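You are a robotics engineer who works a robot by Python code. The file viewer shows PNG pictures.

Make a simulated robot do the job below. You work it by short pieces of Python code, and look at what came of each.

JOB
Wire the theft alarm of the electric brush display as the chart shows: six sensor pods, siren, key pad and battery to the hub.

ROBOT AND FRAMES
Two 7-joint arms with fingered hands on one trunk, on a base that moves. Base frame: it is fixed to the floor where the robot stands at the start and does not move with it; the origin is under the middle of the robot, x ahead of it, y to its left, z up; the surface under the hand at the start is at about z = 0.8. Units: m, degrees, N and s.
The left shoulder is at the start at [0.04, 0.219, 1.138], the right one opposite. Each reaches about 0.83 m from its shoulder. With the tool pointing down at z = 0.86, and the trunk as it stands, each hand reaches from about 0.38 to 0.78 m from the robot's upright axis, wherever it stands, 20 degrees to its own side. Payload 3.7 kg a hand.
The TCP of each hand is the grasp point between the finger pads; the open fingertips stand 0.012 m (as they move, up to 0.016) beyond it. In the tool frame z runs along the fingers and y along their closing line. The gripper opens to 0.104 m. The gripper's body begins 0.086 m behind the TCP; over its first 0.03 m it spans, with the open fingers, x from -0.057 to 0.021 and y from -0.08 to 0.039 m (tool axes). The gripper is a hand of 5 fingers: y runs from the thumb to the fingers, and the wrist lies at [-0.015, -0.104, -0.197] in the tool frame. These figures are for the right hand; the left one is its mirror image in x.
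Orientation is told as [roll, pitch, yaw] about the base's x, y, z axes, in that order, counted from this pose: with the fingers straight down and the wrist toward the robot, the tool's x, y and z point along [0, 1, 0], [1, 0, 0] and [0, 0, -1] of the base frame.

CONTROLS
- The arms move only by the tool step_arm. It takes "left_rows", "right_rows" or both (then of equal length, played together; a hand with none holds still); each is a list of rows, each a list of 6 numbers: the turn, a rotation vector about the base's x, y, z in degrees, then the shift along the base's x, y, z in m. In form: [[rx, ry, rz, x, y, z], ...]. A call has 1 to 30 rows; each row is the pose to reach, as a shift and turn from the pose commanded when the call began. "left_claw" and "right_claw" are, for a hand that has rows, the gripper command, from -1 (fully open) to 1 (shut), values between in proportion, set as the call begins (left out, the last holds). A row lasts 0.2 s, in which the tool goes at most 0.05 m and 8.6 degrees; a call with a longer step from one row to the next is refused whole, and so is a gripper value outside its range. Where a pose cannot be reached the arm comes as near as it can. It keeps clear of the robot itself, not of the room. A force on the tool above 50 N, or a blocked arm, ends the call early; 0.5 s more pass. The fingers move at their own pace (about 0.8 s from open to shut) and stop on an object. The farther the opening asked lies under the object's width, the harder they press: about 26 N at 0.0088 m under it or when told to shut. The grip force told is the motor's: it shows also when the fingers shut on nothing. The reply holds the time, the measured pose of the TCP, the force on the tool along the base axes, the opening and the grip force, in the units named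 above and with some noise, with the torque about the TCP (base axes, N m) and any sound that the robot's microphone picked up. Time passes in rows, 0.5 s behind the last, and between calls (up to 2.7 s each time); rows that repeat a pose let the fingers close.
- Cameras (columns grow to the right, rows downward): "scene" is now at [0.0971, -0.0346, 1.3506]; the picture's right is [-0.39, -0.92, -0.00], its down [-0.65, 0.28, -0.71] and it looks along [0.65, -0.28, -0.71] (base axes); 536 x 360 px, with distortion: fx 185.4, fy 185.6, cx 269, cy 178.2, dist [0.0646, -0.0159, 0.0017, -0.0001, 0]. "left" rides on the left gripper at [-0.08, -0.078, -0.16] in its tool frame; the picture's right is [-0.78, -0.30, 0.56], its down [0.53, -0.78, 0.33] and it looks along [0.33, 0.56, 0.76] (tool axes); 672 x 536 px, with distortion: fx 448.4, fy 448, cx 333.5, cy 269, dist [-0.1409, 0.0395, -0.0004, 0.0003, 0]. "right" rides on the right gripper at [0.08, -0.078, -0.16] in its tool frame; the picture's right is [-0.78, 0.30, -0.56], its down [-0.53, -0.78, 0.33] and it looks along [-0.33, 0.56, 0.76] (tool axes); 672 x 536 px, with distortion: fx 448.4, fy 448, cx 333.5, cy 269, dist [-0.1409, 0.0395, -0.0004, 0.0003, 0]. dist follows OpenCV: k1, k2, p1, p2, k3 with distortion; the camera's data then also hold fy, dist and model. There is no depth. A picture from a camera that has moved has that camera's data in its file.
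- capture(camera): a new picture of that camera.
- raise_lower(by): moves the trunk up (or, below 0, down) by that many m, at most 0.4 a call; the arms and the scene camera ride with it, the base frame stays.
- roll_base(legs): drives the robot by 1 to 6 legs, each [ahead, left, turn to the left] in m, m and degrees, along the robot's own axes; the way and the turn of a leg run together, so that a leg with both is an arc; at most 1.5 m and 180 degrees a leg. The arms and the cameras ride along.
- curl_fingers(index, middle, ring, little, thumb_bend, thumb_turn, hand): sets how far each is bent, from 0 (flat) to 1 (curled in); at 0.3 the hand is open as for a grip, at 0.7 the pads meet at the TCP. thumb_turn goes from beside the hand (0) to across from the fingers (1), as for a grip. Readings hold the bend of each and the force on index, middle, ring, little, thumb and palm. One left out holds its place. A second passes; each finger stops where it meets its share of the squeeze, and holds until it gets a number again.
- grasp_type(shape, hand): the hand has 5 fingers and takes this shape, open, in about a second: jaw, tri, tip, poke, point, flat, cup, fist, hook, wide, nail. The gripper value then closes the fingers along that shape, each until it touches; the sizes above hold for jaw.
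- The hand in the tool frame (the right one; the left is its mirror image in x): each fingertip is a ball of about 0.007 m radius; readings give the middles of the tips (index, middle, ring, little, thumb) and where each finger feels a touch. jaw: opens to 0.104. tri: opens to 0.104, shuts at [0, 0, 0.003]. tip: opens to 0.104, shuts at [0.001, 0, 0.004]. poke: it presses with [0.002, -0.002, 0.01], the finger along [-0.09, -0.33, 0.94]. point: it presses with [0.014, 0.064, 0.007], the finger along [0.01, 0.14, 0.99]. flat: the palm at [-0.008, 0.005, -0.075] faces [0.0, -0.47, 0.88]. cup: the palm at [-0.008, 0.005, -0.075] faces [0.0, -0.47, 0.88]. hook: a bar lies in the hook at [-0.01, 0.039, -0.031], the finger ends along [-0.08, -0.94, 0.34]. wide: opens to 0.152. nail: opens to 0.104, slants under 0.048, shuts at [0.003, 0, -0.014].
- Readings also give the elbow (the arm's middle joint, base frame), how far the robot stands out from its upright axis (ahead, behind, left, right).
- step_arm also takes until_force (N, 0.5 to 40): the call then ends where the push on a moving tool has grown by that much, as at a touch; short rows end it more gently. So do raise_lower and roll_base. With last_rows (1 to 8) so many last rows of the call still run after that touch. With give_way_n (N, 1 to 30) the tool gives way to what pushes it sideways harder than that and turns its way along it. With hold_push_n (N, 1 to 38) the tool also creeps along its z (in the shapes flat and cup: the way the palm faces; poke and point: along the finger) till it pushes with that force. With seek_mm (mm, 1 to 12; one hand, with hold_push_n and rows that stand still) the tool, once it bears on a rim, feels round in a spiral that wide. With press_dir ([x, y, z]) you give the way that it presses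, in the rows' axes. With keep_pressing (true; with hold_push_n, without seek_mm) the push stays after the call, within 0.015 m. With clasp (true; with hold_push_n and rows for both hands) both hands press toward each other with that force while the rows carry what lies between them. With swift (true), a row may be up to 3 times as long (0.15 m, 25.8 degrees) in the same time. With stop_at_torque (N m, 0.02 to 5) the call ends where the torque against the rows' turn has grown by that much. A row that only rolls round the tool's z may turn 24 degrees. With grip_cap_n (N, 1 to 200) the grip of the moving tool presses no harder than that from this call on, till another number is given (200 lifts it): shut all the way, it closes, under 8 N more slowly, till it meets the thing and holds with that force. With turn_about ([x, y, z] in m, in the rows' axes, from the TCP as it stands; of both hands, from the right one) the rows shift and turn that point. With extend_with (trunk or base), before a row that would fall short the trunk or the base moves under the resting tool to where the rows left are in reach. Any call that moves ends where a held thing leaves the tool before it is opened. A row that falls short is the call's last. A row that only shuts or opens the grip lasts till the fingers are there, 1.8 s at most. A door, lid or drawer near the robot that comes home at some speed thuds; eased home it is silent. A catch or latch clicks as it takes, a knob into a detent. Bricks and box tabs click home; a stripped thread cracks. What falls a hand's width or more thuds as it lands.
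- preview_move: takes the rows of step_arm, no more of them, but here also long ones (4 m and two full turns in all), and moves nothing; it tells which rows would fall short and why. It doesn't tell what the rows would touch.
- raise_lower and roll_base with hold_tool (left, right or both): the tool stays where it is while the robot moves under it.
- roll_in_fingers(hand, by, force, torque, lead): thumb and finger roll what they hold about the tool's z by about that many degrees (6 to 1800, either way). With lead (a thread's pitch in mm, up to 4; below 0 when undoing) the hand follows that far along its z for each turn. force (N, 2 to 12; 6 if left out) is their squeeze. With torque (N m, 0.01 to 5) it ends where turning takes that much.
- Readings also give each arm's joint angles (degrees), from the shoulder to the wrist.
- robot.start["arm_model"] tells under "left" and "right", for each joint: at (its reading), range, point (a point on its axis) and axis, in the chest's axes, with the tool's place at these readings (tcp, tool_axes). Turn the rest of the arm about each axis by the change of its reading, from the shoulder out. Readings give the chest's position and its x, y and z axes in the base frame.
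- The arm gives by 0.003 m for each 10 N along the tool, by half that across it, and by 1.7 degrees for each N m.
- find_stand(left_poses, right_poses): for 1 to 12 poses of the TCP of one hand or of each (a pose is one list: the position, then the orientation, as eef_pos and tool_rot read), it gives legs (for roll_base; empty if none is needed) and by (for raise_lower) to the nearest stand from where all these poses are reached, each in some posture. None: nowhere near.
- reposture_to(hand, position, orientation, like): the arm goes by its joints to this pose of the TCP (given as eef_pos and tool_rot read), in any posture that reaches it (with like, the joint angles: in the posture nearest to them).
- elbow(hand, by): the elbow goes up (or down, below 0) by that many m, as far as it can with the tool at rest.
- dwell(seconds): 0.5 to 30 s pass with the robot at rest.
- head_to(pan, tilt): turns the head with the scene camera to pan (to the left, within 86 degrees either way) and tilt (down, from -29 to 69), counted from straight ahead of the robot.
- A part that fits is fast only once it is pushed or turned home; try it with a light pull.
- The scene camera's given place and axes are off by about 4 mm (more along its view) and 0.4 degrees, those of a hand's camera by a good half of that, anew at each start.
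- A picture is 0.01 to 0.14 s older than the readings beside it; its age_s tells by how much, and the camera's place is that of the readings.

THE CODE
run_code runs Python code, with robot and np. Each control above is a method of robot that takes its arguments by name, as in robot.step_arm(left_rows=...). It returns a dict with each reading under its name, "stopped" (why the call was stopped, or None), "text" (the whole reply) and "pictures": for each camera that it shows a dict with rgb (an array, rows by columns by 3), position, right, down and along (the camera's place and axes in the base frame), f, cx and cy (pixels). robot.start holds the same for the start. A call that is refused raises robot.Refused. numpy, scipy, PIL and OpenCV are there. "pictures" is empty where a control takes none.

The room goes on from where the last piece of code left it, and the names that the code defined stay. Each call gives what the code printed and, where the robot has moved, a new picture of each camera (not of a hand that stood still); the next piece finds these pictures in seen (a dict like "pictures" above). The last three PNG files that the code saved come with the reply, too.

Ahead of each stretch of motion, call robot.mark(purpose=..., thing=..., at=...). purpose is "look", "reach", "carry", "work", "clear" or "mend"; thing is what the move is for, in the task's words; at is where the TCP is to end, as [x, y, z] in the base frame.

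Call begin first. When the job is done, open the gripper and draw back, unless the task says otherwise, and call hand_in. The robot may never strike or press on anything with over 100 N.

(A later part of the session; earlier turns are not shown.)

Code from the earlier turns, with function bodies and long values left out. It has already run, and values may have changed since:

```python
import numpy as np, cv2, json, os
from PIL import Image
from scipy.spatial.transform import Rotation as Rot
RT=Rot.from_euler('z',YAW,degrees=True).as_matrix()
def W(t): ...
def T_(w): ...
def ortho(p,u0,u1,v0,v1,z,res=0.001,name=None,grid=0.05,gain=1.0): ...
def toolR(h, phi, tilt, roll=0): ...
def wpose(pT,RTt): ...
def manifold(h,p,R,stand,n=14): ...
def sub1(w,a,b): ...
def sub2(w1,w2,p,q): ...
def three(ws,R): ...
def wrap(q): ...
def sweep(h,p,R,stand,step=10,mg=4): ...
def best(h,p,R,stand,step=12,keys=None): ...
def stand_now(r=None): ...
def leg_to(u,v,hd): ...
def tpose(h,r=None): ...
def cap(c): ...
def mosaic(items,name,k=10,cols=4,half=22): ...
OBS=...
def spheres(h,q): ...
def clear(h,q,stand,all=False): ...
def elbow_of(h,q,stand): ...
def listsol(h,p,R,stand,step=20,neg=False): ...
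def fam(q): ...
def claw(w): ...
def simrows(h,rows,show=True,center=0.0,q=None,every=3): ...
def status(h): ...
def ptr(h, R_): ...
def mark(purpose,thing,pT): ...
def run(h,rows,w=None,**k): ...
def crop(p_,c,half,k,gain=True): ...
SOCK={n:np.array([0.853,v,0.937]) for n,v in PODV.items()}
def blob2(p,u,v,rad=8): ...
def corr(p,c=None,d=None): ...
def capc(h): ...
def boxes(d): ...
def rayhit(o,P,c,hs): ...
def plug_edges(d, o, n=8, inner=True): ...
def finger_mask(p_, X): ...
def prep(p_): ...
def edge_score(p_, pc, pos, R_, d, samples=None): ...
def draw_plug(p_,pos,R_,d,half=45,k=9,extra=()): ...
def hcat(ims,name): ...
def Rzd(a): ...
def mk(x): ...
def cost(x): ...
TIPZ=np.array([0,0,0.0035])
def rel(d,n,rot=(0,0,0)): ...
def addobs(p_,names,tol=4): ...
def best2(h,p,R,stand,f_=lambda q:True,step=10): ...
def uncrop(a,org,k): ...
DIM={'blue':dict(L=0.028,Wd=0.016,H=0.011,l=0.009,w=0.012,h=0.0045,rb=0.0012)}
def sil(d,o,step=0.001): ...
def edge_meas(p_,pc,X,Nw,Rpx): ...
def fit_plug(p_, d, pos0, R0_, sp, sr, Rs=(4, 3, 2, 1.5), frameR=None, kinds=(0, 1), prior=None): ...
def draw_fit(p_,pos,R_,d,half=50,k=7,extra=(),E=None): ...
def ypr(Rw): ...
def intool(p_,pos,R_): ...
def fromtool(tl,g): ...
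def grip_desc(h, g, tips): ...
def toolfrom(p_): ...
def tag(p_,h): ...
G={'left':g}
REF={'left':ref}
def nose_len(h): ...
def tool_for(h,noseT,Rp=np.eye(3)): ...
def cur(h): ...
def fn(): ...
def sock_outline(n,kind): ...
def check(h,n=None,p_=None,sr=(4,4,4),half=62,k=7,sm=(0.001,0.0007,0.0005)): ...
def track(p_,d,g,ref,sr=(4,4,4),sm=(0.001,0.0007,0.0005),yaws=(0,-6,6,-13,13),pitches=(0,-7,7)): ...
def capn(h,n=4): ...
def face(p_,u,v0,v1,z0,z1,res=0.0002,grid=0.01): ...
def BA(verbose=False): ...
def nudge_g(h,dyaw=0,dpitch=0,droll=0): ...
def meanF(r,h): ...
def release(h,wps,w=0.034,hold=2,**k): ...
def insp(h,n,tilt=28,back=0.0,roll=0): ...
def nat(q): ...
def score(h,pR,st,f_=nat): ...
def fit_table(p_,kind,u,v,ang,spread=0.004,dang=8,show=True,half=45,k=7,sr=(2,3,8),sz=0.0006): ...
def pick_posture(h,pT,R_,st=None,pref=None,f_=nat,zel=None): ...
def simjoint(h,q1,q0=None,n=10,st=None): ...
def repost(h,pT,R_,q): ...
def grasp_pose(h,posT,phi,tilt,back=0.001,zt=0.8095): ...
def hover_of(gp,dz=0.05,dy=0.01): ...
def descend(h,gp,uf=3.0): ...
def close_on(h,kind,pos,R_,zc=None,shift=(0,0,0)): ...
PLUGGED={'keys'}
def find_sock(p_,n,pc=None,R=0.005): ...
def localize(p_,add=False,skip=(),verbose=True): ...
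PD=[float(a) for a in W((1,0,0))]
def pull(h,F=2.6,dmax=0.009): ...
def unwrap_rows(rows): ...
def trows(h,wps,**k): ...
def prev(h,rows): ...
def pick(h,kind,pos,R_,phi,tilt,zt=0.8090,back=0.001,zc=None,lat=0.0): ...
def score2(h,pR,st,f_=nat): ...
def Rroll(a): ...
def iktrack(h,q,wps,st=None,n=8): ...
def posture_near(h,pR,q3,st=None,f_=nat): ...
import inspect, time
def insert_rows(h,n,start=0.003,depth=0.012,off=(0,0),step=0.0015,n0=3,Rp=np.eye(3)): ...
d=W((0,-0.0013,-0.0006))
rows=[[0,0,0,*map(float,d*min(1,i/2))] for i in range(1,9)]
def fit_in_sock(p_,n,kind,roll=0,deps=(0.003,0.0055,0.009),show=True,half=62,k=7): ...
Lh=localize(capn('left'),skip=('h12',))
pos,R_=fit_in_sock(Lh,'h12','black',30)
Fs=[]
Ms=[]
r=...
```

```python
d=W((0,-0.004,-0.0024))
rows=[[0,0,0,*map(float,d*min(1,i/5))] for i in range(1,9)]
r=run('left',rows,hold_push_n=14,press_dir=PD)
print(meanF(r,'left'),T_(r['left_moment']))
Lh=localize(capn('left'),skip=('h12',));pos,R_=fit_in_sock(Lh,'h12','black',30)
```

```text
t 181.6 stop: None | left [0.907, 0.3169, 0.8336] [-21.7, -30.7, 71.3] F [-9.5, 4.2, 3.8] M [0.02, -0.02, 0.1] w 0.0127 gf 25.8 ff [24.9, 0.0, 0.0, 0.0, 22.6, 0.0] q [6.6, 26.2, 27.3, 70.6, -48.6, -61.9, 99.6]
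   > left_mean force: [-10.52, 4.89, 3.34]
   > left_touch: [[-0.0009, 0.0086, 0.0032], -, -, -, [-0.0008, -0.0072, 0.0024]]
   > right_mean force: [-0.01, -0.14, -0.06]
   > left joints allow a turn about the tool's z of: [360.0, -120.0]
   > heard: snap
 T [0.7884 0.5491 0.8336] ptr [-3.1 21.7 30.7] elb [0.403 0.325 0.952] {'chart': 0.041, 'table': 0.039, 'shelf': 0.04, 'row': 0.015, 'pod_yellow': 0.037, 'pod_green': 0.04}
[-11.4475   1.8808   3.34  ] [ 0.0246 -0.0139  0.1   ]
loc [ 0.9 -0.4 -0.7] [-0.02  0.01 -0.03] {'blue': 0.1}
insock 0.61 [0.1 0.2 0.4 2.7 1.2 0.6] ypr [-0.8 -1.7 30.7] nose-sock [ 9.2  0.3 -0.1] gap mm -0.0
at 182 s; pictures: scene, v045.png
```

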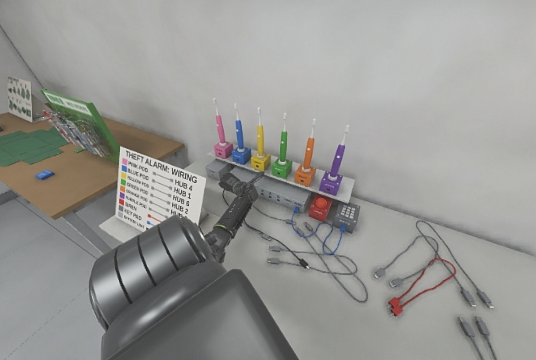

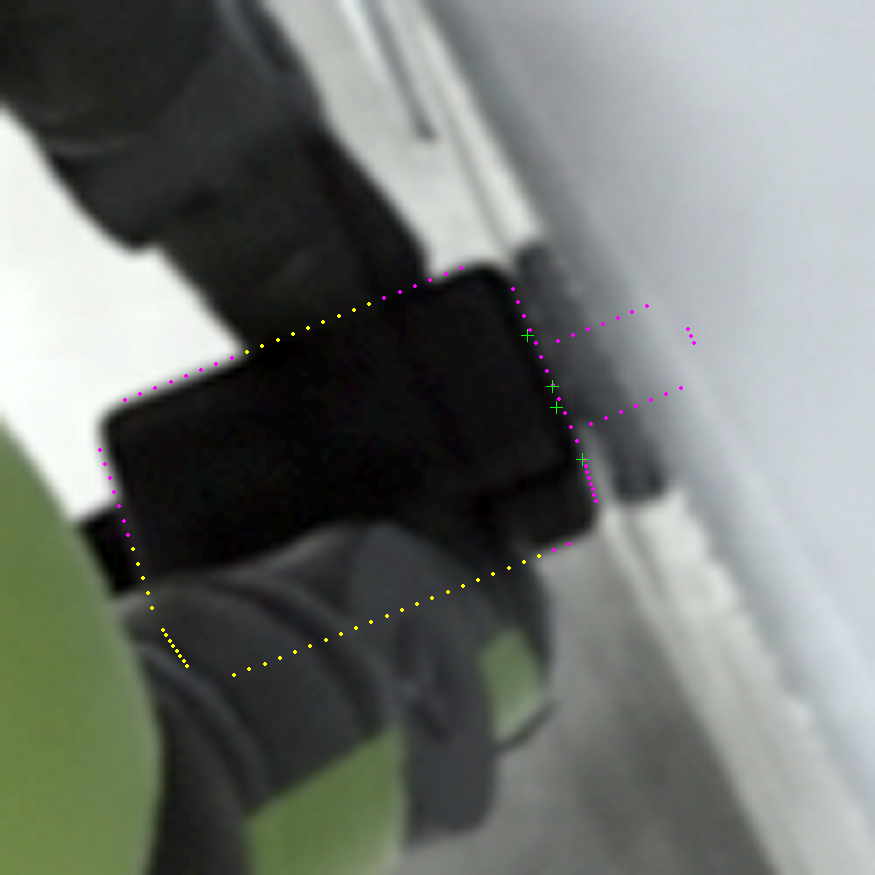

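```python
rows=rel((-0.0052,0.001,0.001),4);rows+=[rows[-1]]*2
r=run('left',rows)
print(meanF(r,'left'))
Lh=localize(capn('left'),skip=('h12',));pos,R_=fit_in_sock(Lh,'h12','black',30,deps=(0.006,0.009))
```

```text
t 182.9 stop: None | left [0.9065, 0.3171, 0.8339] [-21.7, -30.6, 71.2] F [-3.4, 1.8, 0.6] M [-0.01, -0.03, 0.07] w 0.0126 gf 26.2 ff [24.0, 0.1, 0.0, 0.0, 23.3, 0.0] q [5.9, 26.1, 27.6, 71.5, -48.2, -61.7, 99.2]
   > left_mean force: [-4.02, 2.09, 1.14]
   > left_touch: [[-0.0017, 0.0094, 0.0025], -, -, -, [-0.0004, -0.0073, 0.0024]]
   > right_mean force: [0.43, 0.01, -0.03]
   > left joints allow a turn about the tool's z of: [360.0, -130.0]
 T [0.7878 0.5492 0.8339] ptr [-3.2 21.7 30.6] elb [0.402 0.324 0.952] {'chart': 0.038, 'table': 0.04, 'shelf': 0.043, 'row': 0.017, 'pod_yellow': 0.04, 'pod_green': 0.043}
[-4.434  0.932  1.14 ]
loc [ 1.  -0.4 -0.3] [-0.01  0.   -0.03] {'blue': 0.1}
insock 0.6 [0.1 0.2 0.4 2.9 1.3 0.7] ypr [-1.2 -0.7 29.6] nose-sock [ 9.1  0.  -0.1] gap mm 0.1
at 183 s; pictures: scene, v046.png
```

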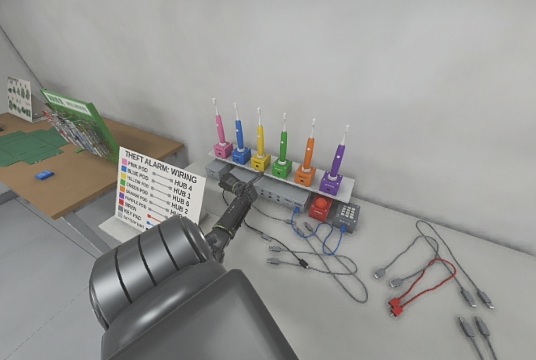

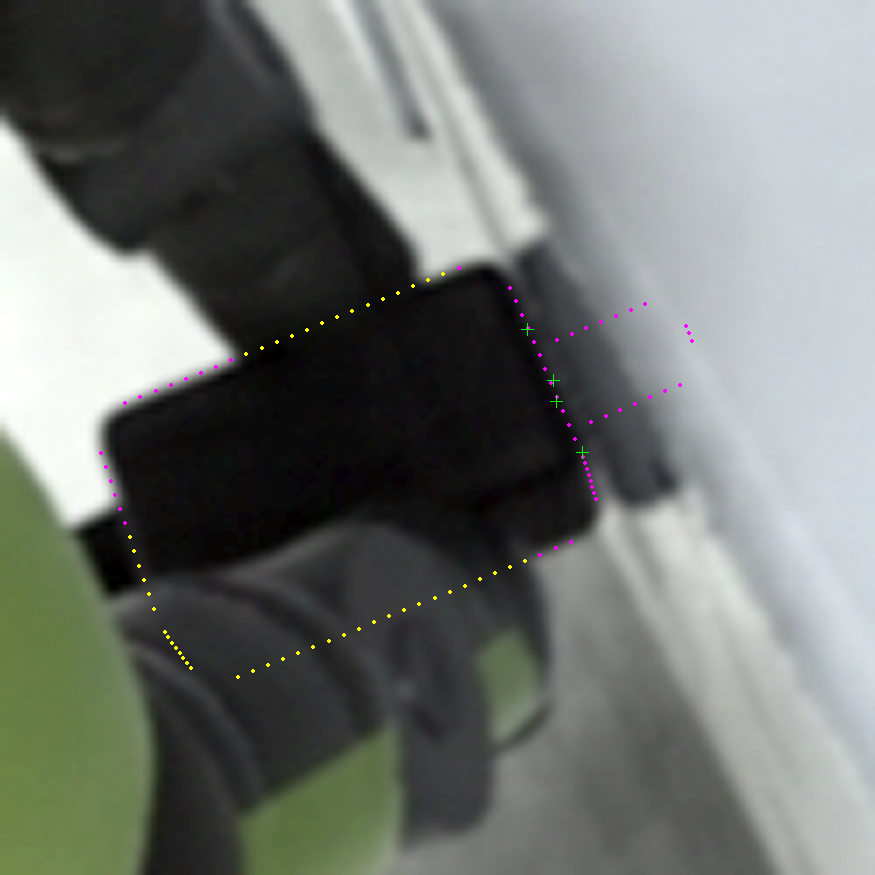

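```python
rows=rel((-0.0052,0.0,0.0),4);rows+=[rows[-1]]*2
r=run('left',rows)
print(meanF(r,'left'))
Lh=localize(capn('left'),skip=('h12',));pos,R_=fit_in_sock(Lh,'h12','black',30,deps=(0.006,0.009),show=False)
def scn(n=6):
    ps=[cap('scene') for _ in range(n)];p_=ps[-1];p_['rgb']=np.mean([a['rgb'].astype('f4') for a in ps],0).round().astype('u1');return p_
S=scn();ortho(corr(S),0.42,0.92,-0.25,0.72,0.805,0.0008,fn())
```

```text
t 184.2 stop: None | left [0.9039, 0.318, 0.8333] [-21.9, -30.7, 70.9] F [5.9, 1.3, 2.7] M [0.04, -0.06, 0.01] w 0.0129 gf 26.8 ff [24.6, 0.1, 0.1, 0.1, 21.7, 0.0] q [5.0, 25.8, 27.9, 72.5, -48.0, -61.5, 99.2]
   > left_mean force: [6.12, 0.28, 2.28]
   > left_touch: [[-0.0005, 0.0085, 0.0028], -, -, -, [-0.0011, -0.0074, 0.0019]]
   > right_mean force: [-0.22, 0.22, 0.33]
   > left joints allow a turn about the tool's z of: [360.0, -130.0]
 T [0.7851 0.5494 0.8333] ptr [-3.5 21.9 30.7] elb [0.395 0.322 0.951] {'chart': 0.039, 'table': 0.04, 'shelf': 0.044, 'row': 0.018, 'pod_yellow': 0.042, 'pod_green': 0.044}
[5.8193 1.9155 2.28  ]
loc [-0.2 -0.1 -1.1] [-0.01  0.01  0.01] {'pink': 0.1, 'blue': 0.1}
insock 0.66 [0.1 0.3 0.6 2.6 1.5 0.8] ypr [-3.4  5.  30.1] nose-sock [ 9.1 -0.5  0.9] gap mm 0.1
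at 184 s; pictures: scene, v047.png
```

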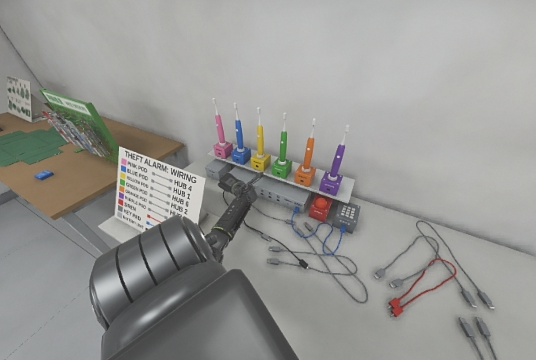

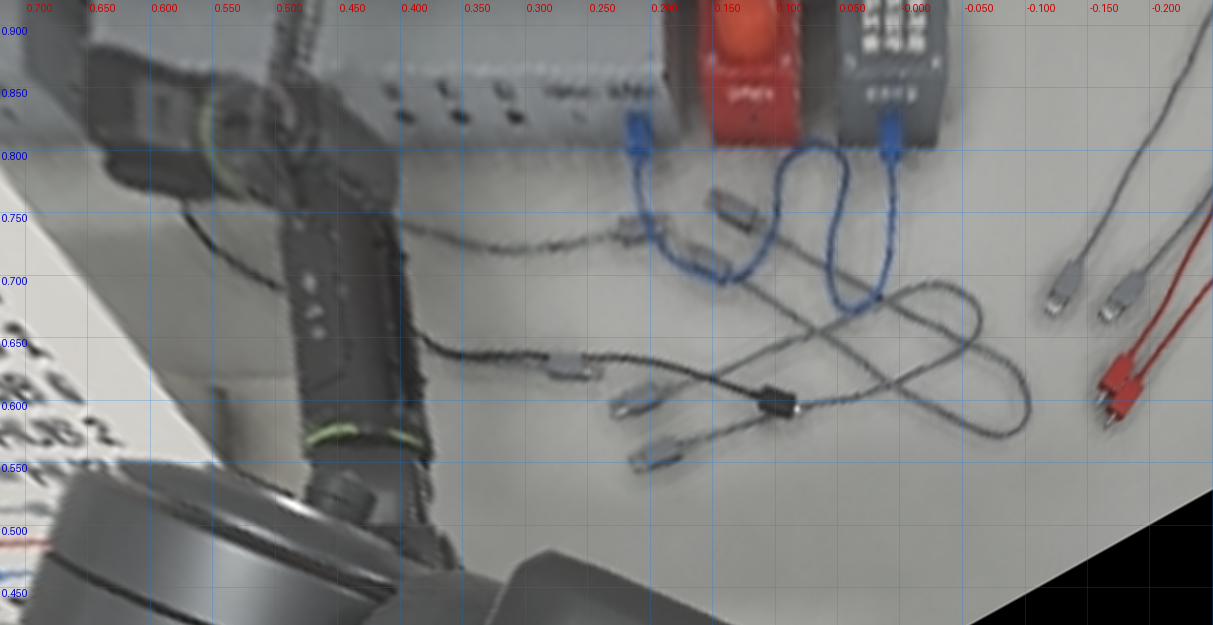

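```python
PLUGGED.add('h12')
def insp2(h,n,tilt,roll,skew=0,deep=0.012):
    Rp=Rzd(skew)@Rroll(roll);R_=Rp@toolR(h,0,tilt)
    tipc=SOCK[n]+[deep,0,0]+Rp@np.array([-0.0235,0,0.004])
    return tipc-R_@TIPZ,R_
print(TIPZ,{k:(np.round(o[0],3),np.round(o[1],3)) for k,o in OBS.items() if k in('chart','shelf','row','pod_pink','br_pink')})
def bestq(h,pR,st,step=8,mg=4,f_=nat):
    b=(-9,None,None)
    for q in sweep(h,*pR,st,step,mg=mg):
        if not f_(q):continue
        c=clear(h,q,st,True);cc={k:(v+0.008 if k in('row','shelf') else v) for k,v in c.items()};s_=min(cc.values(),default=0.05)
        if s_>b[0]:b=(s_,q,c)
    return b
t0=time.time()
for st in [stand_now(),(0.18,0.06,-25,1.231),(0.18,0.02,-35,1.231),(0.18,0.0,-20,1.231),(0.18,0.1,-30,1.231),(0.18,0.18,-30,1.231),(0.18,0.25,-30,1.231),(0.18,0.25,-50,1.231)]:
    out=[]
    for tilt in (16,24,30):
        for roll in (0,25,35,45):
            b=bestq('left',insp2('left','bat',tilt,roll),st)
            if b[1] is not None:out.append((round(b[0],3),tilt,roll,b[1].round().tolist(),b[2],elbow_of('left',b[1],st).round(2).tolist()))
    out.sort(key=lambda a:-a[0]);print(np.round(st,3))
    for o in out[:3]:print('   ',o)
print(time.time()-t0)
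```

```text
[0.     0.     0.0035] {'chart': (array([0.497, 0.65 , 0.94 ]), array([0.004, 0.208, 0.15 ])), 'shelf': (array([0.895, 0.374, 0.91 ]), array([0.05 , 0.356, 0.006])), 'row': (array([0.845, 0.345, 0.845]), array([0.047, 0.377, 0.035])), 'pod_pink': (array([0.883, 0.647, 0.945]), array([0.03 , 0.033, 0.032])), 'br_pink': (array([0.883, 0.647, 1.09 ]), array([0.013, 0.013, 0.115]))}
[  0.175   0.023 -23.9     1.232]
    (0.023, 24, 35, [30.0, 24.0, 75.0, 47.0, -102.0, -24.0, 104.0], {'chart': 0.031, 'table': 0.036, 'shelf': 0.033, 'row': 0.015, 'pod_blue': 0.035, 'pod_yellow': 0.042}, [0.49, 0.29, 0.99])
    (0.02, 30, 45, [24.0, 25.0, 69.0, 41.0, -131.0, -27.0, 142.0], {'chart': 0.024, 'table': 0.02, 'shelf': 0.046, 'row': 0.013}, [0.47, 0.3, 0.98])
    (0.017, 30, 35, [24.0, 25.0, 70.0, 49.0, -95.0, -21.0, 109.0], {'chart': 0.017, 'table': 0.035, 'row': 0.019}, [0.47, 0.3, 0.98])
[  0.18    0.06  -25.      1.231]
    (0.023, 24, 35, [27.0, 18.0, 72.0, 58.0, -91.0, -26.0, 95.0], {'chart': 0.032, 'table': 0.036, 'shelf': 0.033, 'row': 0.015, 'pod_blue': 0.035, 'pod_yellow': 0.042}, [0.48, 0.29, 0.97])
    (0.023, 30, 35, [24.0, 17.0, 73.0, 60.0, -90.0, -21.0, 100.0], {'chart': 0.023, 'table': 0.035, 'row': 0.019}, [0.47, 0.29, 0.96])
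    (0.021, 24, 25, [29.0, 19.0, 74.0, 62.0, -63.0, -30.0, 70.0], {'chart': 0.021, 'table': 0.045, 'row': 0.015, 'pod_blue': 0.034}, [0.49, 0.29, 0.98])
[  0.18    0.02  -35.      1.231]
    (0.022, 24, 35, [7.0, 31.0, 72.0, 52.0, -70.0, -31.0, 98.0], {'chart': 0.022, 'table': 0.036, 'shelf': 0.033, 'row': 0.015, 'pod_blue': 0.035, 'pod_yellow': 0.042}, [0.47, 0.3, 0.97])
    (0.02, 30, 45, [4.0, 30.0, 70.0, 46.0, -103.0, -29.0, 134.0], {'chart': 0.022, 'table': 0.02, 'shelf': 0.046, 'row': 0.013}, [0.46, 0.3, 0.97])
    (0.013, 24, 45, [10.0, 30.0, 75.0, 45.0, -106.0, -30.0, 125.0], {'chart': 0.04, 'table': 0.028, 'shelf': 0.026, 'row': 0.005, 'pod_blue': 0.041, 'pod_yellow': 0.036}, [0.48, 0.29, 0.97])
[  0.18    0.    -20.      1.231]
    (0.023, 24, 35, [34.0, 27.0, 73.0, 40.0, -112.0, -23.0, 112.0], {'chart': 0.028, 'table': 0.036, 'shelf': 0.032, 'row': 0.015, 'pod_blue': 0.035, 'pod_yellow': 0.042}, [0.49, 0.29, 1.01])
    (0.021, 30, 35, [31.0, 26.0, 74.0, 42.0, -116.0, -17.0, 120.0], {'chart': 0.021, 'table': 0.035, 'row': 0.019}, [0.48, 0.29, 1.0])
    (0.02, 30, 45, [31.0, 28.0, 74.0, 32.0, -153.0, -27.0, 154.0], {'chart': 0.025, 'table': 0.02, 'shelf': 0.046, 'row': 0.013}, [0.48, 0.3, 1.0])
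[  0.18    0.1   -30.      1.231]
    (0.023, 24, 35, [21.0, 14.0, 73.0, 67.0, -82.0, -30.0, 90.0], {'chart': 0.029, 'table': 0.037, 'shelf': 0.033, 'row': 0.015, 'pod_blue': 0.035, 'pod_yellow': 0.042}, [0.47, 0.3, 0.95])
    (0.02, 30, 45, [18.0, 13.0, 72.0, 62.0, -114.0, -27.0, 125.0], {'chart': 0.026, 'table': 0.02, 'shelf': 0.046, 'row': 0.013}, [0.45, 0.3, 0.94])
    (0.019, 30, 35, [19.0, 13.0, 74.0, 69.0, -80.0, -25.0, 94.0], {'chart': 0.019, 'table': 0.035, 'row': 0.019}, [0.46, 0.3, 0.94])
[  0.18    0.18  -30.      1.231]
    (0.018, 24, 35, [24.0, 3.0, 70.0, 77.0, -88.0, -35.0, 92.0], {'chart': 0.018, 'table': 0.037, 'shelf': 0.033, 'row': 0.015, 'pod_blue': 0.035, 'pod_yellow': 0.042}, [0.46, 0.31, 0.95])
    (0.014, 30, 45, [20.0, 2.0, 69.0, 72.0, -115.0, -31.0, 121.0], {'chart': 0.014, 'table': 0.02, 'shelf': 0.046, 'row': 0.013}, [0.44, 0.32, 0.94])
    (0.013, 24, 45, [23.0, 3.0, 69.0, 70.0, -113.0, -36.0, 113.0], {'chart': 0.022, 'table': 0.028, 'shelf': 0.026, 'row': 0.005, 'pod_blue': 0.041, 'pod_yellow': 0.036}, [0.45, 0.32, 0.94])
[  0.18    0.25  -30.      1.231]
    (0.011, 16, 0, [88.0, 84.0, -130.0, 87.0, 49.0, -65.0, 152.0], {'chart': 0.011, 'row': 0.009, 'pod_pink': 0.037, 'br_pink': 0.04, 'pod_blue': 0.037, 'br_blue': 0.039}, [0.52, 0.67, 1.22])
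    (0.008, 16, 35, [32.0, -5.0, 69.0, 77.0, -102.0, -44.0, 92.0], {'chart': 0.015, 'table': 0.038, 'shelf': 0.01, 'row': 0.009, 'pod_blue': 0.008, 'br_blue': 0.042, 'pod_yellow': 0.021}, [0.47, 0.33, 0.96])
    (0.008, 24, 45, [26.0, -6.0, 68.0, 74.0, -120.0, -40.0, 116.0], {'chart': 0.008, 'table': 0.028, 'shelf': 0.026, 'row': 0.005, 'pod_blue': 0.041, 'pod_yellow': 0.036}, [0.44, 0.34, 0.95])
[  0.18    0.25  -50.      1.231]
    (0.027, 30, 0, [-7.0, 104.0, -79.0, 97.0, 25.0, -41.0, -145.0], {'chart': 0.029, 'row': 0.019}, [0.62, 0.55, 1.29])
    (0.023, 24, 0, [1.0, 105.0, -83.0, 95.0, 37.0, -39.0, -162.0], {'chart': 0.041, 'row': 0.015}, [0.61, 0.56, 1.29])
    (0.02, 30, 45, [55.0, 76.0, -139.0, 84.0, 37.0, -92.0, -163.0], {'chart': 0.023, 'table': 0.02, 'shelf': 0.046, 'row': 0.013}, [0.65, 0.51, 1.17])
5.6833813190460205
at 184 s; pictures: none, as the robot has not moved
```

```python
def release(h,wps,hold=2,up_=0.04,**k):
    p_,R_=cur(h);pT,RTt=T_(p_),RT.T@R_
    ro=ptr(h,RTt)[2];d=Rroll(ro)@np.array([-0.012,0,up_])
    rows=[[0.]*6]*hold+trows(h,[(pT+d,RTt)]+wps,**k)
    q,wst=simrows(h,rows,show=False);print('sim',q.round(),wst,len(rows))
    return rows
phiB=-106;tiltB=25
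gp=grasp_pose('left',(0.597,0.098),phiB,tiltB);hv=hover_of(gp)
mid=(np.array([0.70,0.36,0.92]),toolR('left',-40,25,10))
rows=release('left',[mid,(hv[0]+[0.01,0.04,0.03],hv[1]),hv],vmax=0.042,wmax=8,blend=0.04)
qh,w=simrows('left',rows);print(prev('left',rows))
lift=(gp[0]+[0,0.01,0.08],gp[1])
q1,w=iktrack('left',qh,[gp,lift]);print(q1.round(),w)
for wp in [(np.array([0.66,0.3,0.95]),toolR('left',-45,25,15)),(np.array([0.74,0.55,0.93]),Rroll(35)@toolR('left',0,24)),insp2('left','bat',24,35,deep=-0.01),insp2('left','bat',24,35)]:
    q1,w=iktrack('left',q1,[wp]);print(q1.round(),w,elbow_of('left',q1,stand_now()).round(2))
```

```text
sim [-28.  38.   8. 129.  41. -55.  33.] (0.018, 'row') 20
0 [0.785 0.549 0.833] [  5.  26.  28.  72. -48. -62.  99.] 0.0 elb [0.4  0.33 0.95] {'chart': 0.039, 'table': 0.039, 'shelf': 0.044, 'row': 0.018, 'pod_yellow': 0.042, 'pod_green': 0.044}
3 [0.772 0.525 0.862] [  1.  24.  29.  85. -44. -66.  92.] 0.0 elb [0.38 0.32 0.95] {'chart': 0.046, 'row': 0.033}
6 [0.731 0.433 0.897] [-12.  20.  32. 113. -18. -70.  72.] 0.0 elb [0.31 0.34 0.94] {}
9 [0.692 0.347 0.916] [-23.  22.  35. 128.   7. -71.  62.] 0.0 elb [0.26 0.37 0.96] {}
12 [0.659 0.278 0.906] [-32.  27.  33. 131.  26. -63.  50.] 0.0 elb [0.24 0.4  0.99] {}
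15 [0.626 0.21  0.895] [-36.  36.  27. 131.  42. -57.  38.] 0.0 elb [0.26 0.44 1.02] {}
18 [0.595 0.132 0.863] [-29.  39.  10. 129.  43. -55.  32.] 0.0 elb [0.29 0.44 1.01] {}
19 [0.593 0.124 0.857] [-28.  38.   8. 129.  41. -55.  33.] 0.0 elb [0.29 0.43 1.  ] {}
every row is in reach
[-23.  39.   9. 133.  41. -62.  37.] (0.037, 'table')
[-24.  16.  28. 141.  -5. -75.  64.] (0.092, 'chart') [0.24 0.34 0.95]
[ -1.  22.  35.  96. -47. -71.  85.] (0.036, 'chart') [0.36 0.32 0.94]
[  5.  35.  36.  55. -54. -47. 108.] (-0.032, 'chart') [0.41 0.37 0.98]
[ 10.  37.  33.  47. -57. -46. 111.] (-0.03, 'chart') [0.44 0.37 0.99]
at 184 s; pictures: scene
```

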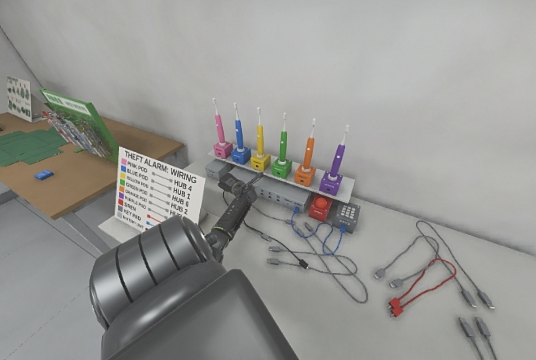

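```python
mark('reach','second plug of the black lead',hv[0])
run('left',rows,w=0.030)
Lh=capn('left')
ortho(corr(Lh),0.53,0.67,0.02,0.19,0.808,0.0002,fn(),grid=0.01)
pos,R_=fit_table(Lh,'black',0.597,0.098,-106,sr=(10,10,8),sz=0.002)
```

```text
t 190.2 stop: None | left [0.6022, -0.0415, 0.8589] [-24.8, 0.3, -31.4] F [-1.3, -0.2, -0.8] M [0.0, 0.0, -0.01] w 0.0311 gf 0.1 ff [0.0, 0.0, 0.0, 0.0, 0.0, 0.0] q [-27.0, 38.5, 7.9, 129.2, 40.7, -55.4, 34.1]
   > left joints allow a turn about the tool's z of: [210.0, -70.0]
 T [0.5912 0.122  0.8589] ptr [-105.8   24.8   -0.3] elb [0.294 0.43  1.003] {}
plug [0.5948 0.0946 0.8079] [-108.2    0.6   -8.4] 0.85 [0.1 0.3 0.8 3.8 1.3 0.6]
at 190 s; pictures: scene, left, v048.png, v049.png
```

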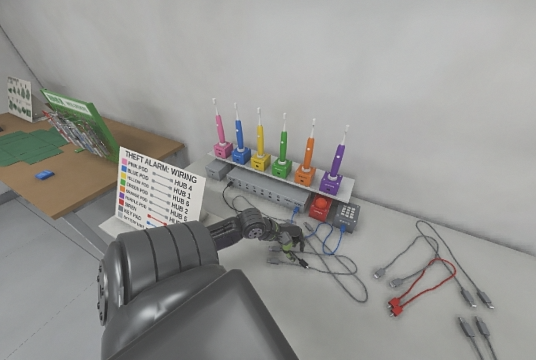

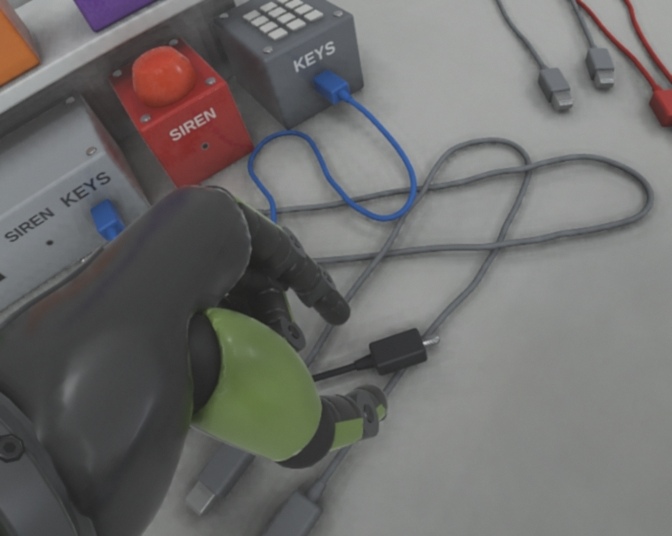

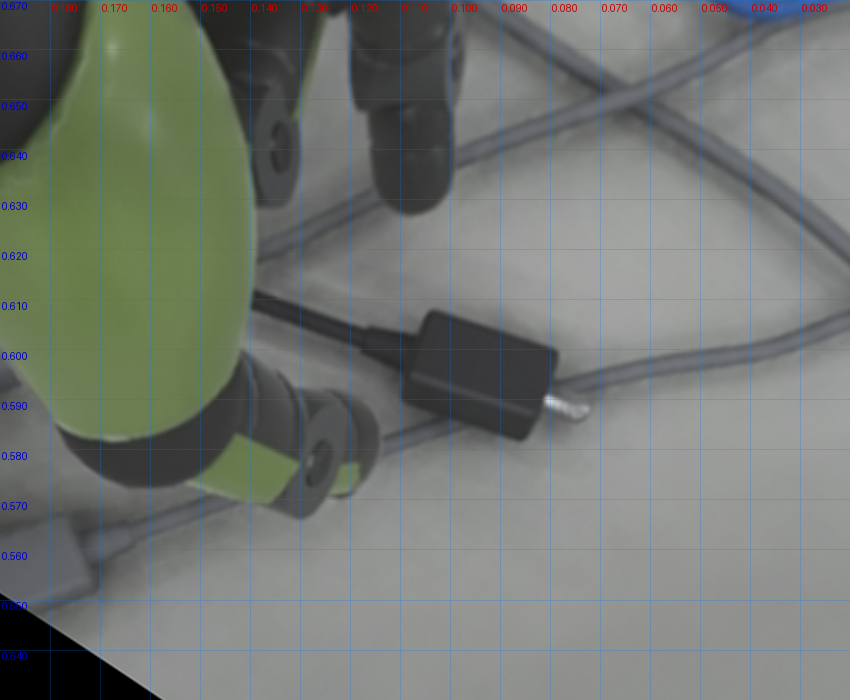

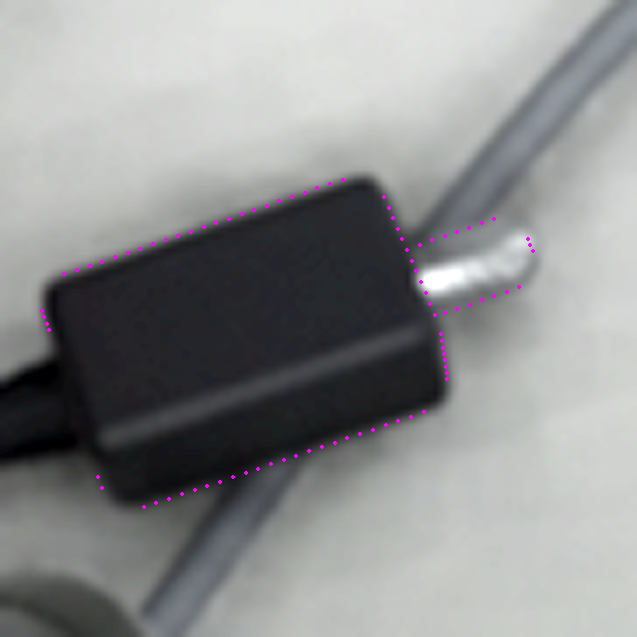

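```python
def grasp_pose(h,posT,phi,tilt,back=0.001,zt=0.8095,roll=0):
    Rg=toolR(h,phi,tilt,roll);c=np.array([posT[0],posT[1],zt])-back*np.array([np.cos(np.radians(phi)),np.sin(np.radians(phi)),0]);return c-Rg@TIPZ,Rg
def pick(h,kind,pos,R_,phi,tilt,zt=0.8090,back=0.001,zc=None,lat=0.0,roll=0,close=True):
    pT=T_(pos);gp=grasp_pose(h,pT+lat*np.array([-np.sin(np.radians(phi)),np.cos(np.radians(phi)),0]),phi,tilt,back=back,zt=zt,roll=roll)
    r=descend(h,gp,2.5);y=ypr(R_)
    p_=capn(h)
    if zc is None:pos,R_=fit_table(p_,kind,pT[0],pT[1],y[0],spread=0.0015,dang=3,show=False,sr=(4,5,6),sz=0.0005)
    else:
        pos,R_,i=fit_plug(p_,DIM[kind],pos,R_,(0.003,0.003,0.001),(5,5,6),Rs=(4,3,2,1.5));print('plug',T_(pos),ypr(R_).round(1),i['score']);zc=T_(pos)[2]
    pp,RR=p_['tool'];tp=(pp+p_['tips'][[0,4]]@RR.T-pos)@R_;print('tips in plug',(tp*1000).round(1).tolist())
    m=tp.mean(0)
    if abs(m[0])>0.006 or abs(m[1])>0.0045 or m[2]>0.0052 or not close:
        print('NOT CLOSING');draw_fit(p_,pos,R_,DIM[kind],70,7).save(fn());return pos,R_
    sh=RT.T@R_@np.array([-(m[0]+back),-m[1],0]);sh[2]=0
    close_on(h,kind,pos,R_,zc=zc,shift=sh if np.linalg.norm(sh)>0.0008 else (0,0,0));return pos,R_
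mark('reach','second plug of the black lead',(0.595,0.095,0.814))
pos,R_=pick('left','black',pos,R_,-108,24,zt=0.8110,zc=0.8079,roll=-6)
```

```text
sim (0.042, 'table')
 t 192.8 stop: None | left [0.5993, -0.0665, 0.816] [-24.4, 5.9, -34.0] F [0.4, 0.0, 2.0] M [-0.05, -0.05, -0.02] w 0.0312 gf 0.0 ff [1.8, 0.1, 0.0, 0.0, 0.0, 0.0] q [-18.0, 37.1, -1.9, 120.4, 39.8, -57.9, 32.9]
   > left_touch: [[0.0051, 0.0228, 0.0113], -, -, -, -]
   > left joints allow a turn about the tool's z of: [210.0, -70.0]
 T [0.5951 0.0971 0.816 ] ptr [-108.4   24.4   -5.9] elb [0.32  0.409 0.988] {'table': 0.041}
plug [0.5941 0.0945 0.8077] [-109.3    3.9   -6.7] 0.722667930903808
tips in plug [[-0.8, 20.7, 3.1], [-1.7, -24.6, 3.3]]
 t 194.6 stop: None | left [0.6009, -0.067, 0.8139] [-24.1, 5.9, -34.0] F [0.7, 0.0, 1.0] M [0.0, -0.01, 0.0] w 0.0126 gf 11.2 ff [10.4, 0.1, 0.0, 0.0, 10.7, 0.0] q [-17.5, 37.1, -2.2, 120.0, 39.8, -58.0, 32.8]
   > left_mean force: [-0.07, -0.1, 0.22]
   > left_touch: [[0.0001, 0.0087, 0.003], -, -, -, [0.0009, -0.007, 0.0032]]
   > right_mean force: [0.04, -0.12, -0.05]
   > left joints allow a turn about the tool's z of: [200.0, -70.0]
 T [0.5968 0.0971 0.8139] ptr [-108.4   24.1   -5.9] elb [0.321 0.407 0.983] {'table': 0.04}
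held [0.5951 0.0931 0.8078] [-112.2    3.8   -6.8] 0.74 ref [-1.  -1.2  2. ] {'ypr': array([-4.3,  7.1, -0.6]), 'index': array([-0.7, 11.3,  2.5]), 'thumb': array([ -1.2, -13.6,   1.6]), 'nose': array([25.5, -0.4, -2.3])}
at 195 s; pictures: scene, left, v050.png
```

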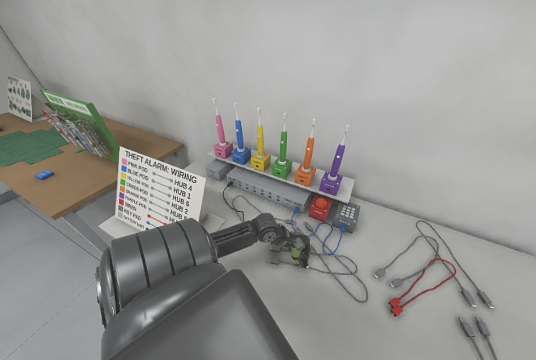

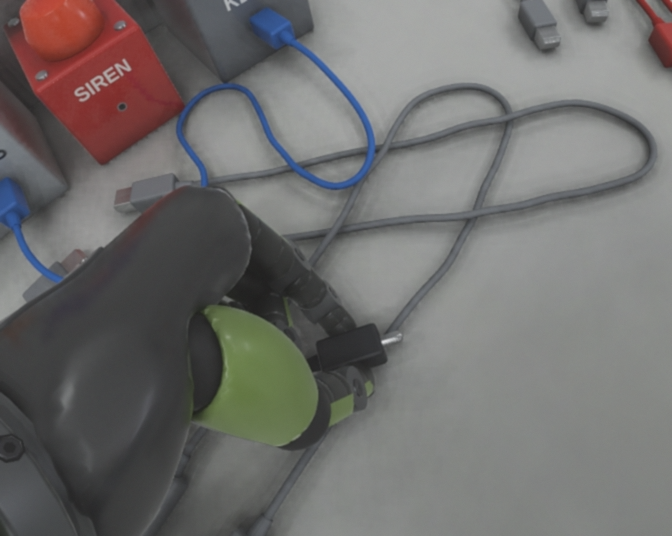

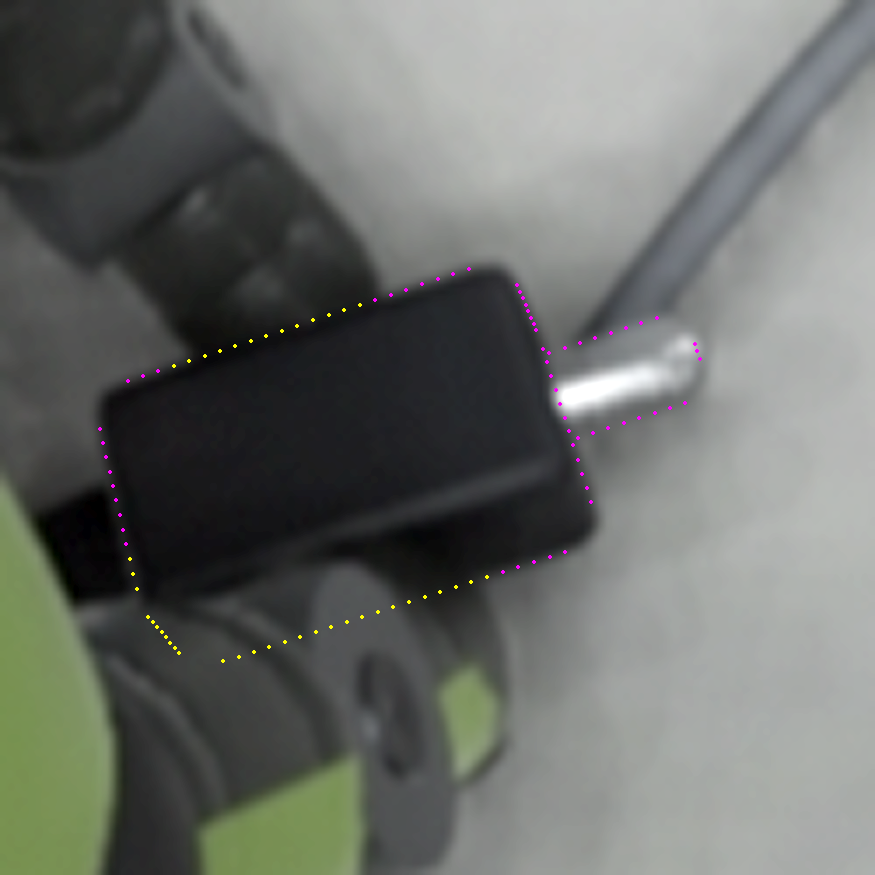

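```python
REF['left']=np.array([-0.001,-0.0002,0.0])
st=stand_now()
for pT,ro in [((0.72,0.50,0.96),30),((0.75,0.58,0.92),35),((0.755,0.62,0.90),35),((0.765,0.677,0.835),35)]:
    R_=Rroll(ro)@toolR('left',0,24);print(pT)
    qs=sorted([q for q in sweep('left',np.array(pT),R_,st,8,mg=2) if nat(q) and q[1]<70 and q[2]>15],key=lambda q:q[2])
    for q in qs:print('   ',q.round(),elbow_of('left',q,st).round(3),clear('left',q,st,True))
```

```text
(0.72, 0.5, 0.96)
    [-14.  45.  17. 109. -24. -99. 103.] [0.358 0.434 1.013] {'chart': 0.022}
    [-11.  39.  21. 109. -29. -96.  97.] [0.354 0.41  0.99 ] {'chart': 0.03}
    [ -8.  33.  24. 109. -34. -92.  91.] [0.353 0.384 0.97 ] {'chart': 0.04}
    [ -5.  28.  27. 109. -38. -88.  85.] [0.354 0.355 0.954] {'chart': 0.045}
    [ -2.  22.  31. 109. -42. -84.  80.] [0.357 0.325 0.941] {'chart': 0.045}
    [  2.  17.  35. 109. -46. -79.  75.] [0.363 0.294 0.931] {'chart': 0.045}
    [  6.  12.  39. 109. -49. -74.  71.] [0.371 0.263 0.926] {'chart': 0.045}
    [ 10.   7.  43. 109. -52. -69.  66.] [0.381 0.231 0.925] {'chart': 0.045}
    [ 14.   3.  47. 109. -54. -64.  62.] [0.393 0.201 0.928] {'chart': 0.045}
    [ 19.  -1.  52. 109. -57. -58.  57.] [0.406 0.172 0.935] {'chart': 0.045}
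    [ 24.  -5.  58. 109. -58. -52.  53.] [0.421 0.144 0.946] {'chart': 0.045}
    [ 30.  -8.  63. 109. -60. -47.  48.] [0.438 0.12  0.961] {'chart': 0.045}
    [ 35. -11.  69. 109. -61. -41.  44.] [0.454 0.098 0.979] {'chart': 0.045}
(0.75, 0.58, 0.92)
    [-14.  50.  15.  89. -25. -83. 111.] [0.368 0.447 1.03 ] {'chart': -0.032}
    [-12.  44.  19.  89. -29. -81. 106.] [0.364 0.429 1.009] {'chart': -0.025}
    [ -9.  39.  23.  89. -34. -77. 101.] [0.363 0.408 0.991] {'chart': -0.016}
    [ -6.  35.  28.  89. -38. -74.  96.] [0.364 0.386 0.974] {'chart': -0.006}
    [ -3.  30.  32.  89. -42. -70.  92.] [0.367 0.362 0.96 ] {'chart': 0.005}
    [  0.  25.  36.  89. -46. -66.  87.] [0.373 0.337 0.949] {'chart': 0.016}
    [  4.  21.  41.  89. -50. -62.  83.] [0.381 0.312 0.941] {'chart': 0.025}
    [  8.  17.  45.  89. -53. -57.  79.] [0.391 0.286 0.937] {'chart': 0.035}
    [ 12.  14.  50.  89. -56. -53.  75.] [0.403 0.261 0.936] {'chart': 0.042}
    [ 16.  10.  55.  89. -59. -48.  70.] [0.417 0.237 0.938] {'chart': 0.048}
    [ 21.   7.  60.  89. -62. -43.  66.] [0.432 0.214 0.943] {}
    [ 26.   5.  66.  89. -64. -37.  62.] [0.448 0.193 0.952] {}
    [ 31.   3.  71.  89. -66. -32.  58.] [0.465 0.175 0.964] {}
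(0.755, 0.62, 0.9)
    [-13.  49.  17.  80. -26. -74. 113.] [0.371 0.444 1.028] {'chart': -0.054}
    [-11.  44.  21.  80. -30. -72. 108.] [0.369 0.428 1.01 ] {'chart': -0.047}
    [ -8.  40.  26.  80. -35. -69. 103.] [0.369 0.409 0.993] {'chart': -0.038}
    [ -5.  36.  30.  80. -39. -66.  99.] [0.371 0.389 0.978] {'chart': -0.029}
    [ -2.  31.  35.  80. -43. -62.  94.] [0.376 0.368 0.966] {'chart': -0.018}
    [  2.  28.  40.  80. -47. -58.  90.] [0.383 0.345 0.956] {'chart': -0.008}
    [  5.  24.  44.  80. -50. -54.  86.] [0.392 0.323 0.949] {'chart': 0.003}
    [  9.  20.  49.  80. -54. -50.  81.] [0.402 0.301 0.945] {'chart': 0.014}
    [ 13.  17.  54.  80. -57. -46.  77.] [0.415 0.279 0.944] {'chart': 0.022}
    [ 18.  15.  59.  80. -60. -41.  73.] [0.429 0.258 0.946] {'chart': 0.03}
    [ 22.  12.  64.  80. -63. -37.  69.] [0.444 0.239 0.951] {'chart': 0.037}
    [ 27.  10.  70.  80. -66. -32.  65.] [0.461 0.221 0.958] {'chart': 0.041}
(0.765, 0.677, 0.835)
    [ -1.  45.  17.  54. -38. -55. 119.] [0.404 0.413 1.01 ] {'chart': -0.054, 'table': 0.037, 'row': 0.037}
    [  1.  42.  23.  54. -43. -52. 115.] [0.404 0.4   0.999] {'chart': -0.051, 'table': 0.037, 'row': 0.037}
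    [  3.  38.  29.  54. -48. -50. 112.] [0.406 0.386 0.989] {'chart': -0.044, 'table': 0.037, 'row': 0.037}
    [  5.  36.  35.  54. -53. -47. 109.] [0.411 0.372 0.982] {'chart': -0.035, 'table': 0.037, 'row': 0.037}
    [  8.  33.  41.  54. -58. -44. 106.] [0.416 0.358 0.975] {'chart': -0.026, 'table': 0.037, 'row': 0.037}
    [ 10.  30.  46.  54. -63. -40. 103.] [0.423 0.343 0.971] {'chart': -0.017, 'table': 0.037, 'row': 0.037}
    [ 13.  28.  52.  54. -68. -37. 101.] [0.432 0.329 0.968] {'chart': -0.008, 'table': 0.037, 'row': 0.037}
    [ 17.  26.  58.  54. -73. -33.  98.] [0.441 0.315 0.968] {'chart': 0.001, 'table': 0.037, 'row': 0.037}
    [ 20.  24.  64.  54. -79. -30.  97.] [0.452 0.303 0.969] {'chart': 0.01, 'table': 0.037, 'row': 0.037}
    [ 23.  23.  70.  54. -85. -26.  96.] [0.464 0.291 0.972] {'chart': 0.017, 'table': 0.037, 'row': 0.037}
at 195 s; pictures: none, as the robot has not moved
```

```python
p0,R0_=tpose('left')
A_=(np.array([0.66,0.29,1.0]),toolR('left',-55,25,12))
rows=trows('left',[(p0+[0,0.003,0.04],R0_),(p0+[0.01,0.04,0.12],toolR('left',-98,25,0)),A_],vmax=0.04,wmax=7.5,blend=0.03)
qa,w=simrows('left',rows,show=False);print(qa.round(),w,prev('left',rows),len(rows))
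B_=(np.array([0.755,0.58,0.925]),Rzd(3)@Rroll(35)@toolR('left',0,23))
qb=posture_near('left',B_,68);print(qb.round())
simjoint('left',qb,qa)
```

```text
[-25.  33.  36. 142.  19. -81.  65.] (0.05, 'table') every row is in reach 12
[ 31.   5.  67.  87. -73. -38.  66.]
  0.0 [0.669 0.295 0.998] [-56.  25.  11.] [0.28 0.42 0.99] (0.082, 'chart')
  0.1 [0.708 0.351 1.024] [-44.  30.  19.] [0.3  0.4  0.97] (0.056, 'chart')
  0.2 [0.731 0.41  1.045] [-32.  35.  24.] [0.31 0.38 0.96] (0.036, 'chart')
  0.3 [0.74  0.466 1.057] [-20.  39.  28.] [0.33 0.35 0.95] (0.024, 'chart')
  0.4 [0.74  0.516 1.06 ] [-10.  42.  30.] [0.35 0.33 0.94] (0.011, 'chart')
  0.5 [0.734 0.556 1.052] [-1. 43. 32.] [0.37 0.31 0.94] (0.0, 'chart')
  0.6 [0.728 0.585 1.035] [ 5. 42. 33.] [0.39 0.28 0.94] (-0.009, 'chart')
  0.7 [0.724 0.602 1.012] [ 9. 39. 34.] [0.41 0.26 0.94] (-0.009, 'chart')
  0.8 [0.727 0.607 0.984] [10. 34. 34.] [0.43 0.23 0.94] (0.008, 'chart')
  0.9 [0.736 0.6   0.954] [ 8. 29. 35.] [0.45 0.21 0.95] (0.035, 'chart')
  1.0 [0.755 0.58  0.925] [ 3. 23. 35.] [0.47 0.18 0.96] (0.067, 'chart')
at 195 s; pictures: scene
```

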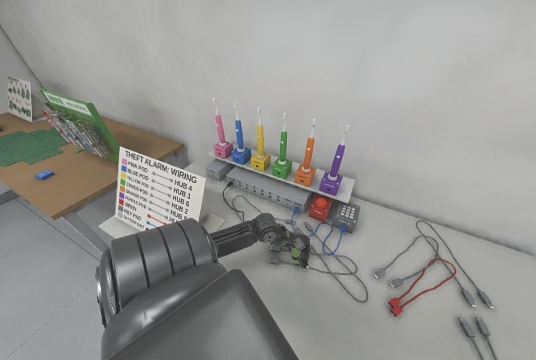

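```python
A2=(np.array([0.745,0.46,0.955]),Rzd(0)@Rroll(33)@toolR('left',0,23))
rows=trows('left',[(p0+[0,0.003,0.04],R0_),(p0+[0.01,0.04,0.12],toolR('left',-98,25,0)),(np.array([0.68,0.29,1.0]),toolR('left',-50,25,12)),A2],vmax=0.04,wmax=7.5,blend=0.04)
qa,w=simrows('left',rows,show=True);print(qa.round(),w,prev('left',rows),len(rows))
simjoint('left',qb,qa,n=5)
qnat,_=iktrack('left',qa,[B_]);simjoint('left',qnat,qa,n=5)
```

```text
0 [0.597 0.098 0.824] [-17.  38.  -2. 121.  40. -60.  34.] 0.0 elb [0.33 0.41 0.98] {}
3 [0.609 0.137 0.924] [-23.  41.  15. 137.  41. -68.  46.] 0.0 elb [0.32 0.44 1.01] {}
6 [0.641 0.207 0.964] [-26.  37.  27. 142.  29. -75.  58.] 0.0007 elb [0.29 0.43 1.  ] {}
7 [0.652 0.23  0.974] [-25.  36.  29. 142.  25. -78.  61.] 0.0034 elb [0.29 0.42 0.99] {}
8 [0.663 0.253 0.984] [-23.  35.  30. 142.  20. -81.  64.] 0.0033 elb [0.3  0.42 0.99] {}
9 [0.674 0.276 0.993] [-21.  34.  30. 142.  14. -85.  68.] 0.0 elb [0.3  0.41 0.99] {}
12 [0.702 0.346 0.986] [-16.  33.  24. 134.  -8. -91.  76.] 0.0 elb [0.32 0.4  0.98] {}
15 [0.729 0.415 0.968] [ -8.  33.  17. 119. -29. -95.  85.] 0.0 elb [0.35 0.38 0.97] {}
18 [0.747 0.461 0.956] [ -0.  33.  13. 104. -40. -97.  92.] 0.0 elb [0.39 0.37 0.97] {}
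[ -0.  33.  13. 104. -40. -97.  92.] (0.051, 'table') every row is in reach 19
  0.0 [0.747 0.461 0.956] [-0. 23. 33.] [0.39 0.37 0.97] (0.055, 'chart')
  0.2 [0.769 0.498 0.99 ] [ 5. 30. 33.] [0.4  0.33 0.96] (0.061, 'chart')
  0.4 [0.773 0.537 1.006] [ 9. 33. 34.] [0.42 0.3  0.95] (0.06, 'chart')
  0.6 [0.767 0.568 0.999] [10. 33. 35.] [0.44 0.26 0.95] (0.053, 'chart')
  0.8 [0.759 0.585 0.971] [ 8. 29. 35.] [0.45 0.22 0.95] (0.054, 'chart')
  1.0 [0.755 0.58  0.925] [ 3. 23. 35.] [0.47 0.18 0.96] (0.067, 'chart')
  0.0 [0.747 0.461 0.956] [-0. 23. 33.] [0.39 0.37 0.97] (0.055, 'chart')
  0.2 [0.751 0.484 0.949] [ 0. 23. 34.] [0.39 0.37 0.97] (0.043, 'chart')
  0.4 [0.754 0.508 0.942] [ 1. 23. 34.] [0.38 0.38 0.98] (0.032, 'chart')
  0.6 [0.755 0.532 0.936] [ 2. 23. 35.] [0.38 0.39 0.98] (0.018, 'chart')
  0.8 [0.756 0.556 0.93 ] [ 2. 23. 35.] [0.38 0.39 0.98] (0.005, 'chart')
  1.0 [0.755 0.58  0.925] [ 3. 23. 35.] [0.38 0.4  0.99] (-0.009, 'chart')
at 195 s; pictures: scene
```

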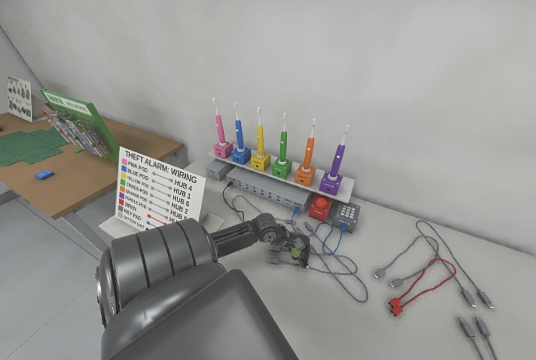

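```python
rows=trows('left',[(p0+[0,0.003,0.04],R0_),(p0+[0.025,0.04,0.12],toolR('left',-98,25,0)),(np.array([0.705,0.29,0.995]),toolR('left',-50,25,12)),A2],vmax=0.04,wmax=7.5,blend=0.04)
qa,w=simrows('left',rows,show=False);print(qa.round(),w)
mark('carry','black lead plug to the battery',SOCK['bat']-[0.036,0,-0.006])
r=run('left',rows)
if not r['stopped'] and r['left_gripper_width']>0.008:
    r=repost('left',*B_,qb)
Lh=localize(capn('left'),add=True);check('left','bat',Lh,sm=(0.001,0.0005,0.0015))
```

```text
[ -0.  34.  13. 104. -40. -97.  92.] (0.051, 'table')
 t 198.8 stop: None | left [0.8446, 0.2435, 0.9544] [-22.8, -33.0, 74.5] F [0.7, -0.3, -0.1] M [-0.01, -0.02, 0.01] w 0.0113 gf 11.6 ff [11.1, 0.1, 0.1, 0.1, 11.2, 0.1] q [0.1, 31.9, 14.8, 103.5, -41.2, -95.2, 91.4]
   > left_touch: [[-0.0011, 0.0093, 0.0041], -, -, -, [-0.001, -0.0067, 0.0039]]
   > left joints allow a turn about the tool's z of: [360.0, -290.0]
 T [0.748  0.4617 0.9544] ptr [ 0.1 22.8 33. ] elb [0.387 0.357 0.968] {}
 t 201.0 stop: None | left [0.8855, 0.3553, 0.9244] [-22.9, -35.0, 77.5] F [0.0, -0.1, -0.3] M [-0.05, -0.03, 0.03] w 0.0099 gf 11.8 ff [10.1, 0.1, 0.0, 0.0, 10.3, 0.0] q [30.3, 5.3, 66.8, 85.9, -72.7, -38.8, 66.4]
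   > left_touch: [[-0.0012, 0.0088, 0.0044], -, -, -, [-0.0011, -0.0072, 0.0019]]
 T [0.7573 0.5803 0.9244] ptr [ 3.1 22.9 35. ] elb [0.47  0.186 0.968] {}
loc [ 0.1 -0.4  0.2] [ 0.02 -0.01  0.  ] {'pink': 0.2, 'blue': 0.1}
fit 0.89 [0.1 0.2 0.5 2.1 1.1 0.5] ypr [ 4.3  5.4 35.1] nose [0.7838 0.5841 0.9232] nose-sock mm [-16.7 -92.9  94.5] {'ypr': array([ 4.1,  8.9, -0.4]), 'index': array([-1.9, 11.8,  0.3]), 'thumb': array([ -1.9, -12.5,   2.4]), 'nose': array([27. ,  2.5,  0.2])}
at 201 s; pictures: scene, left, v051.png
```

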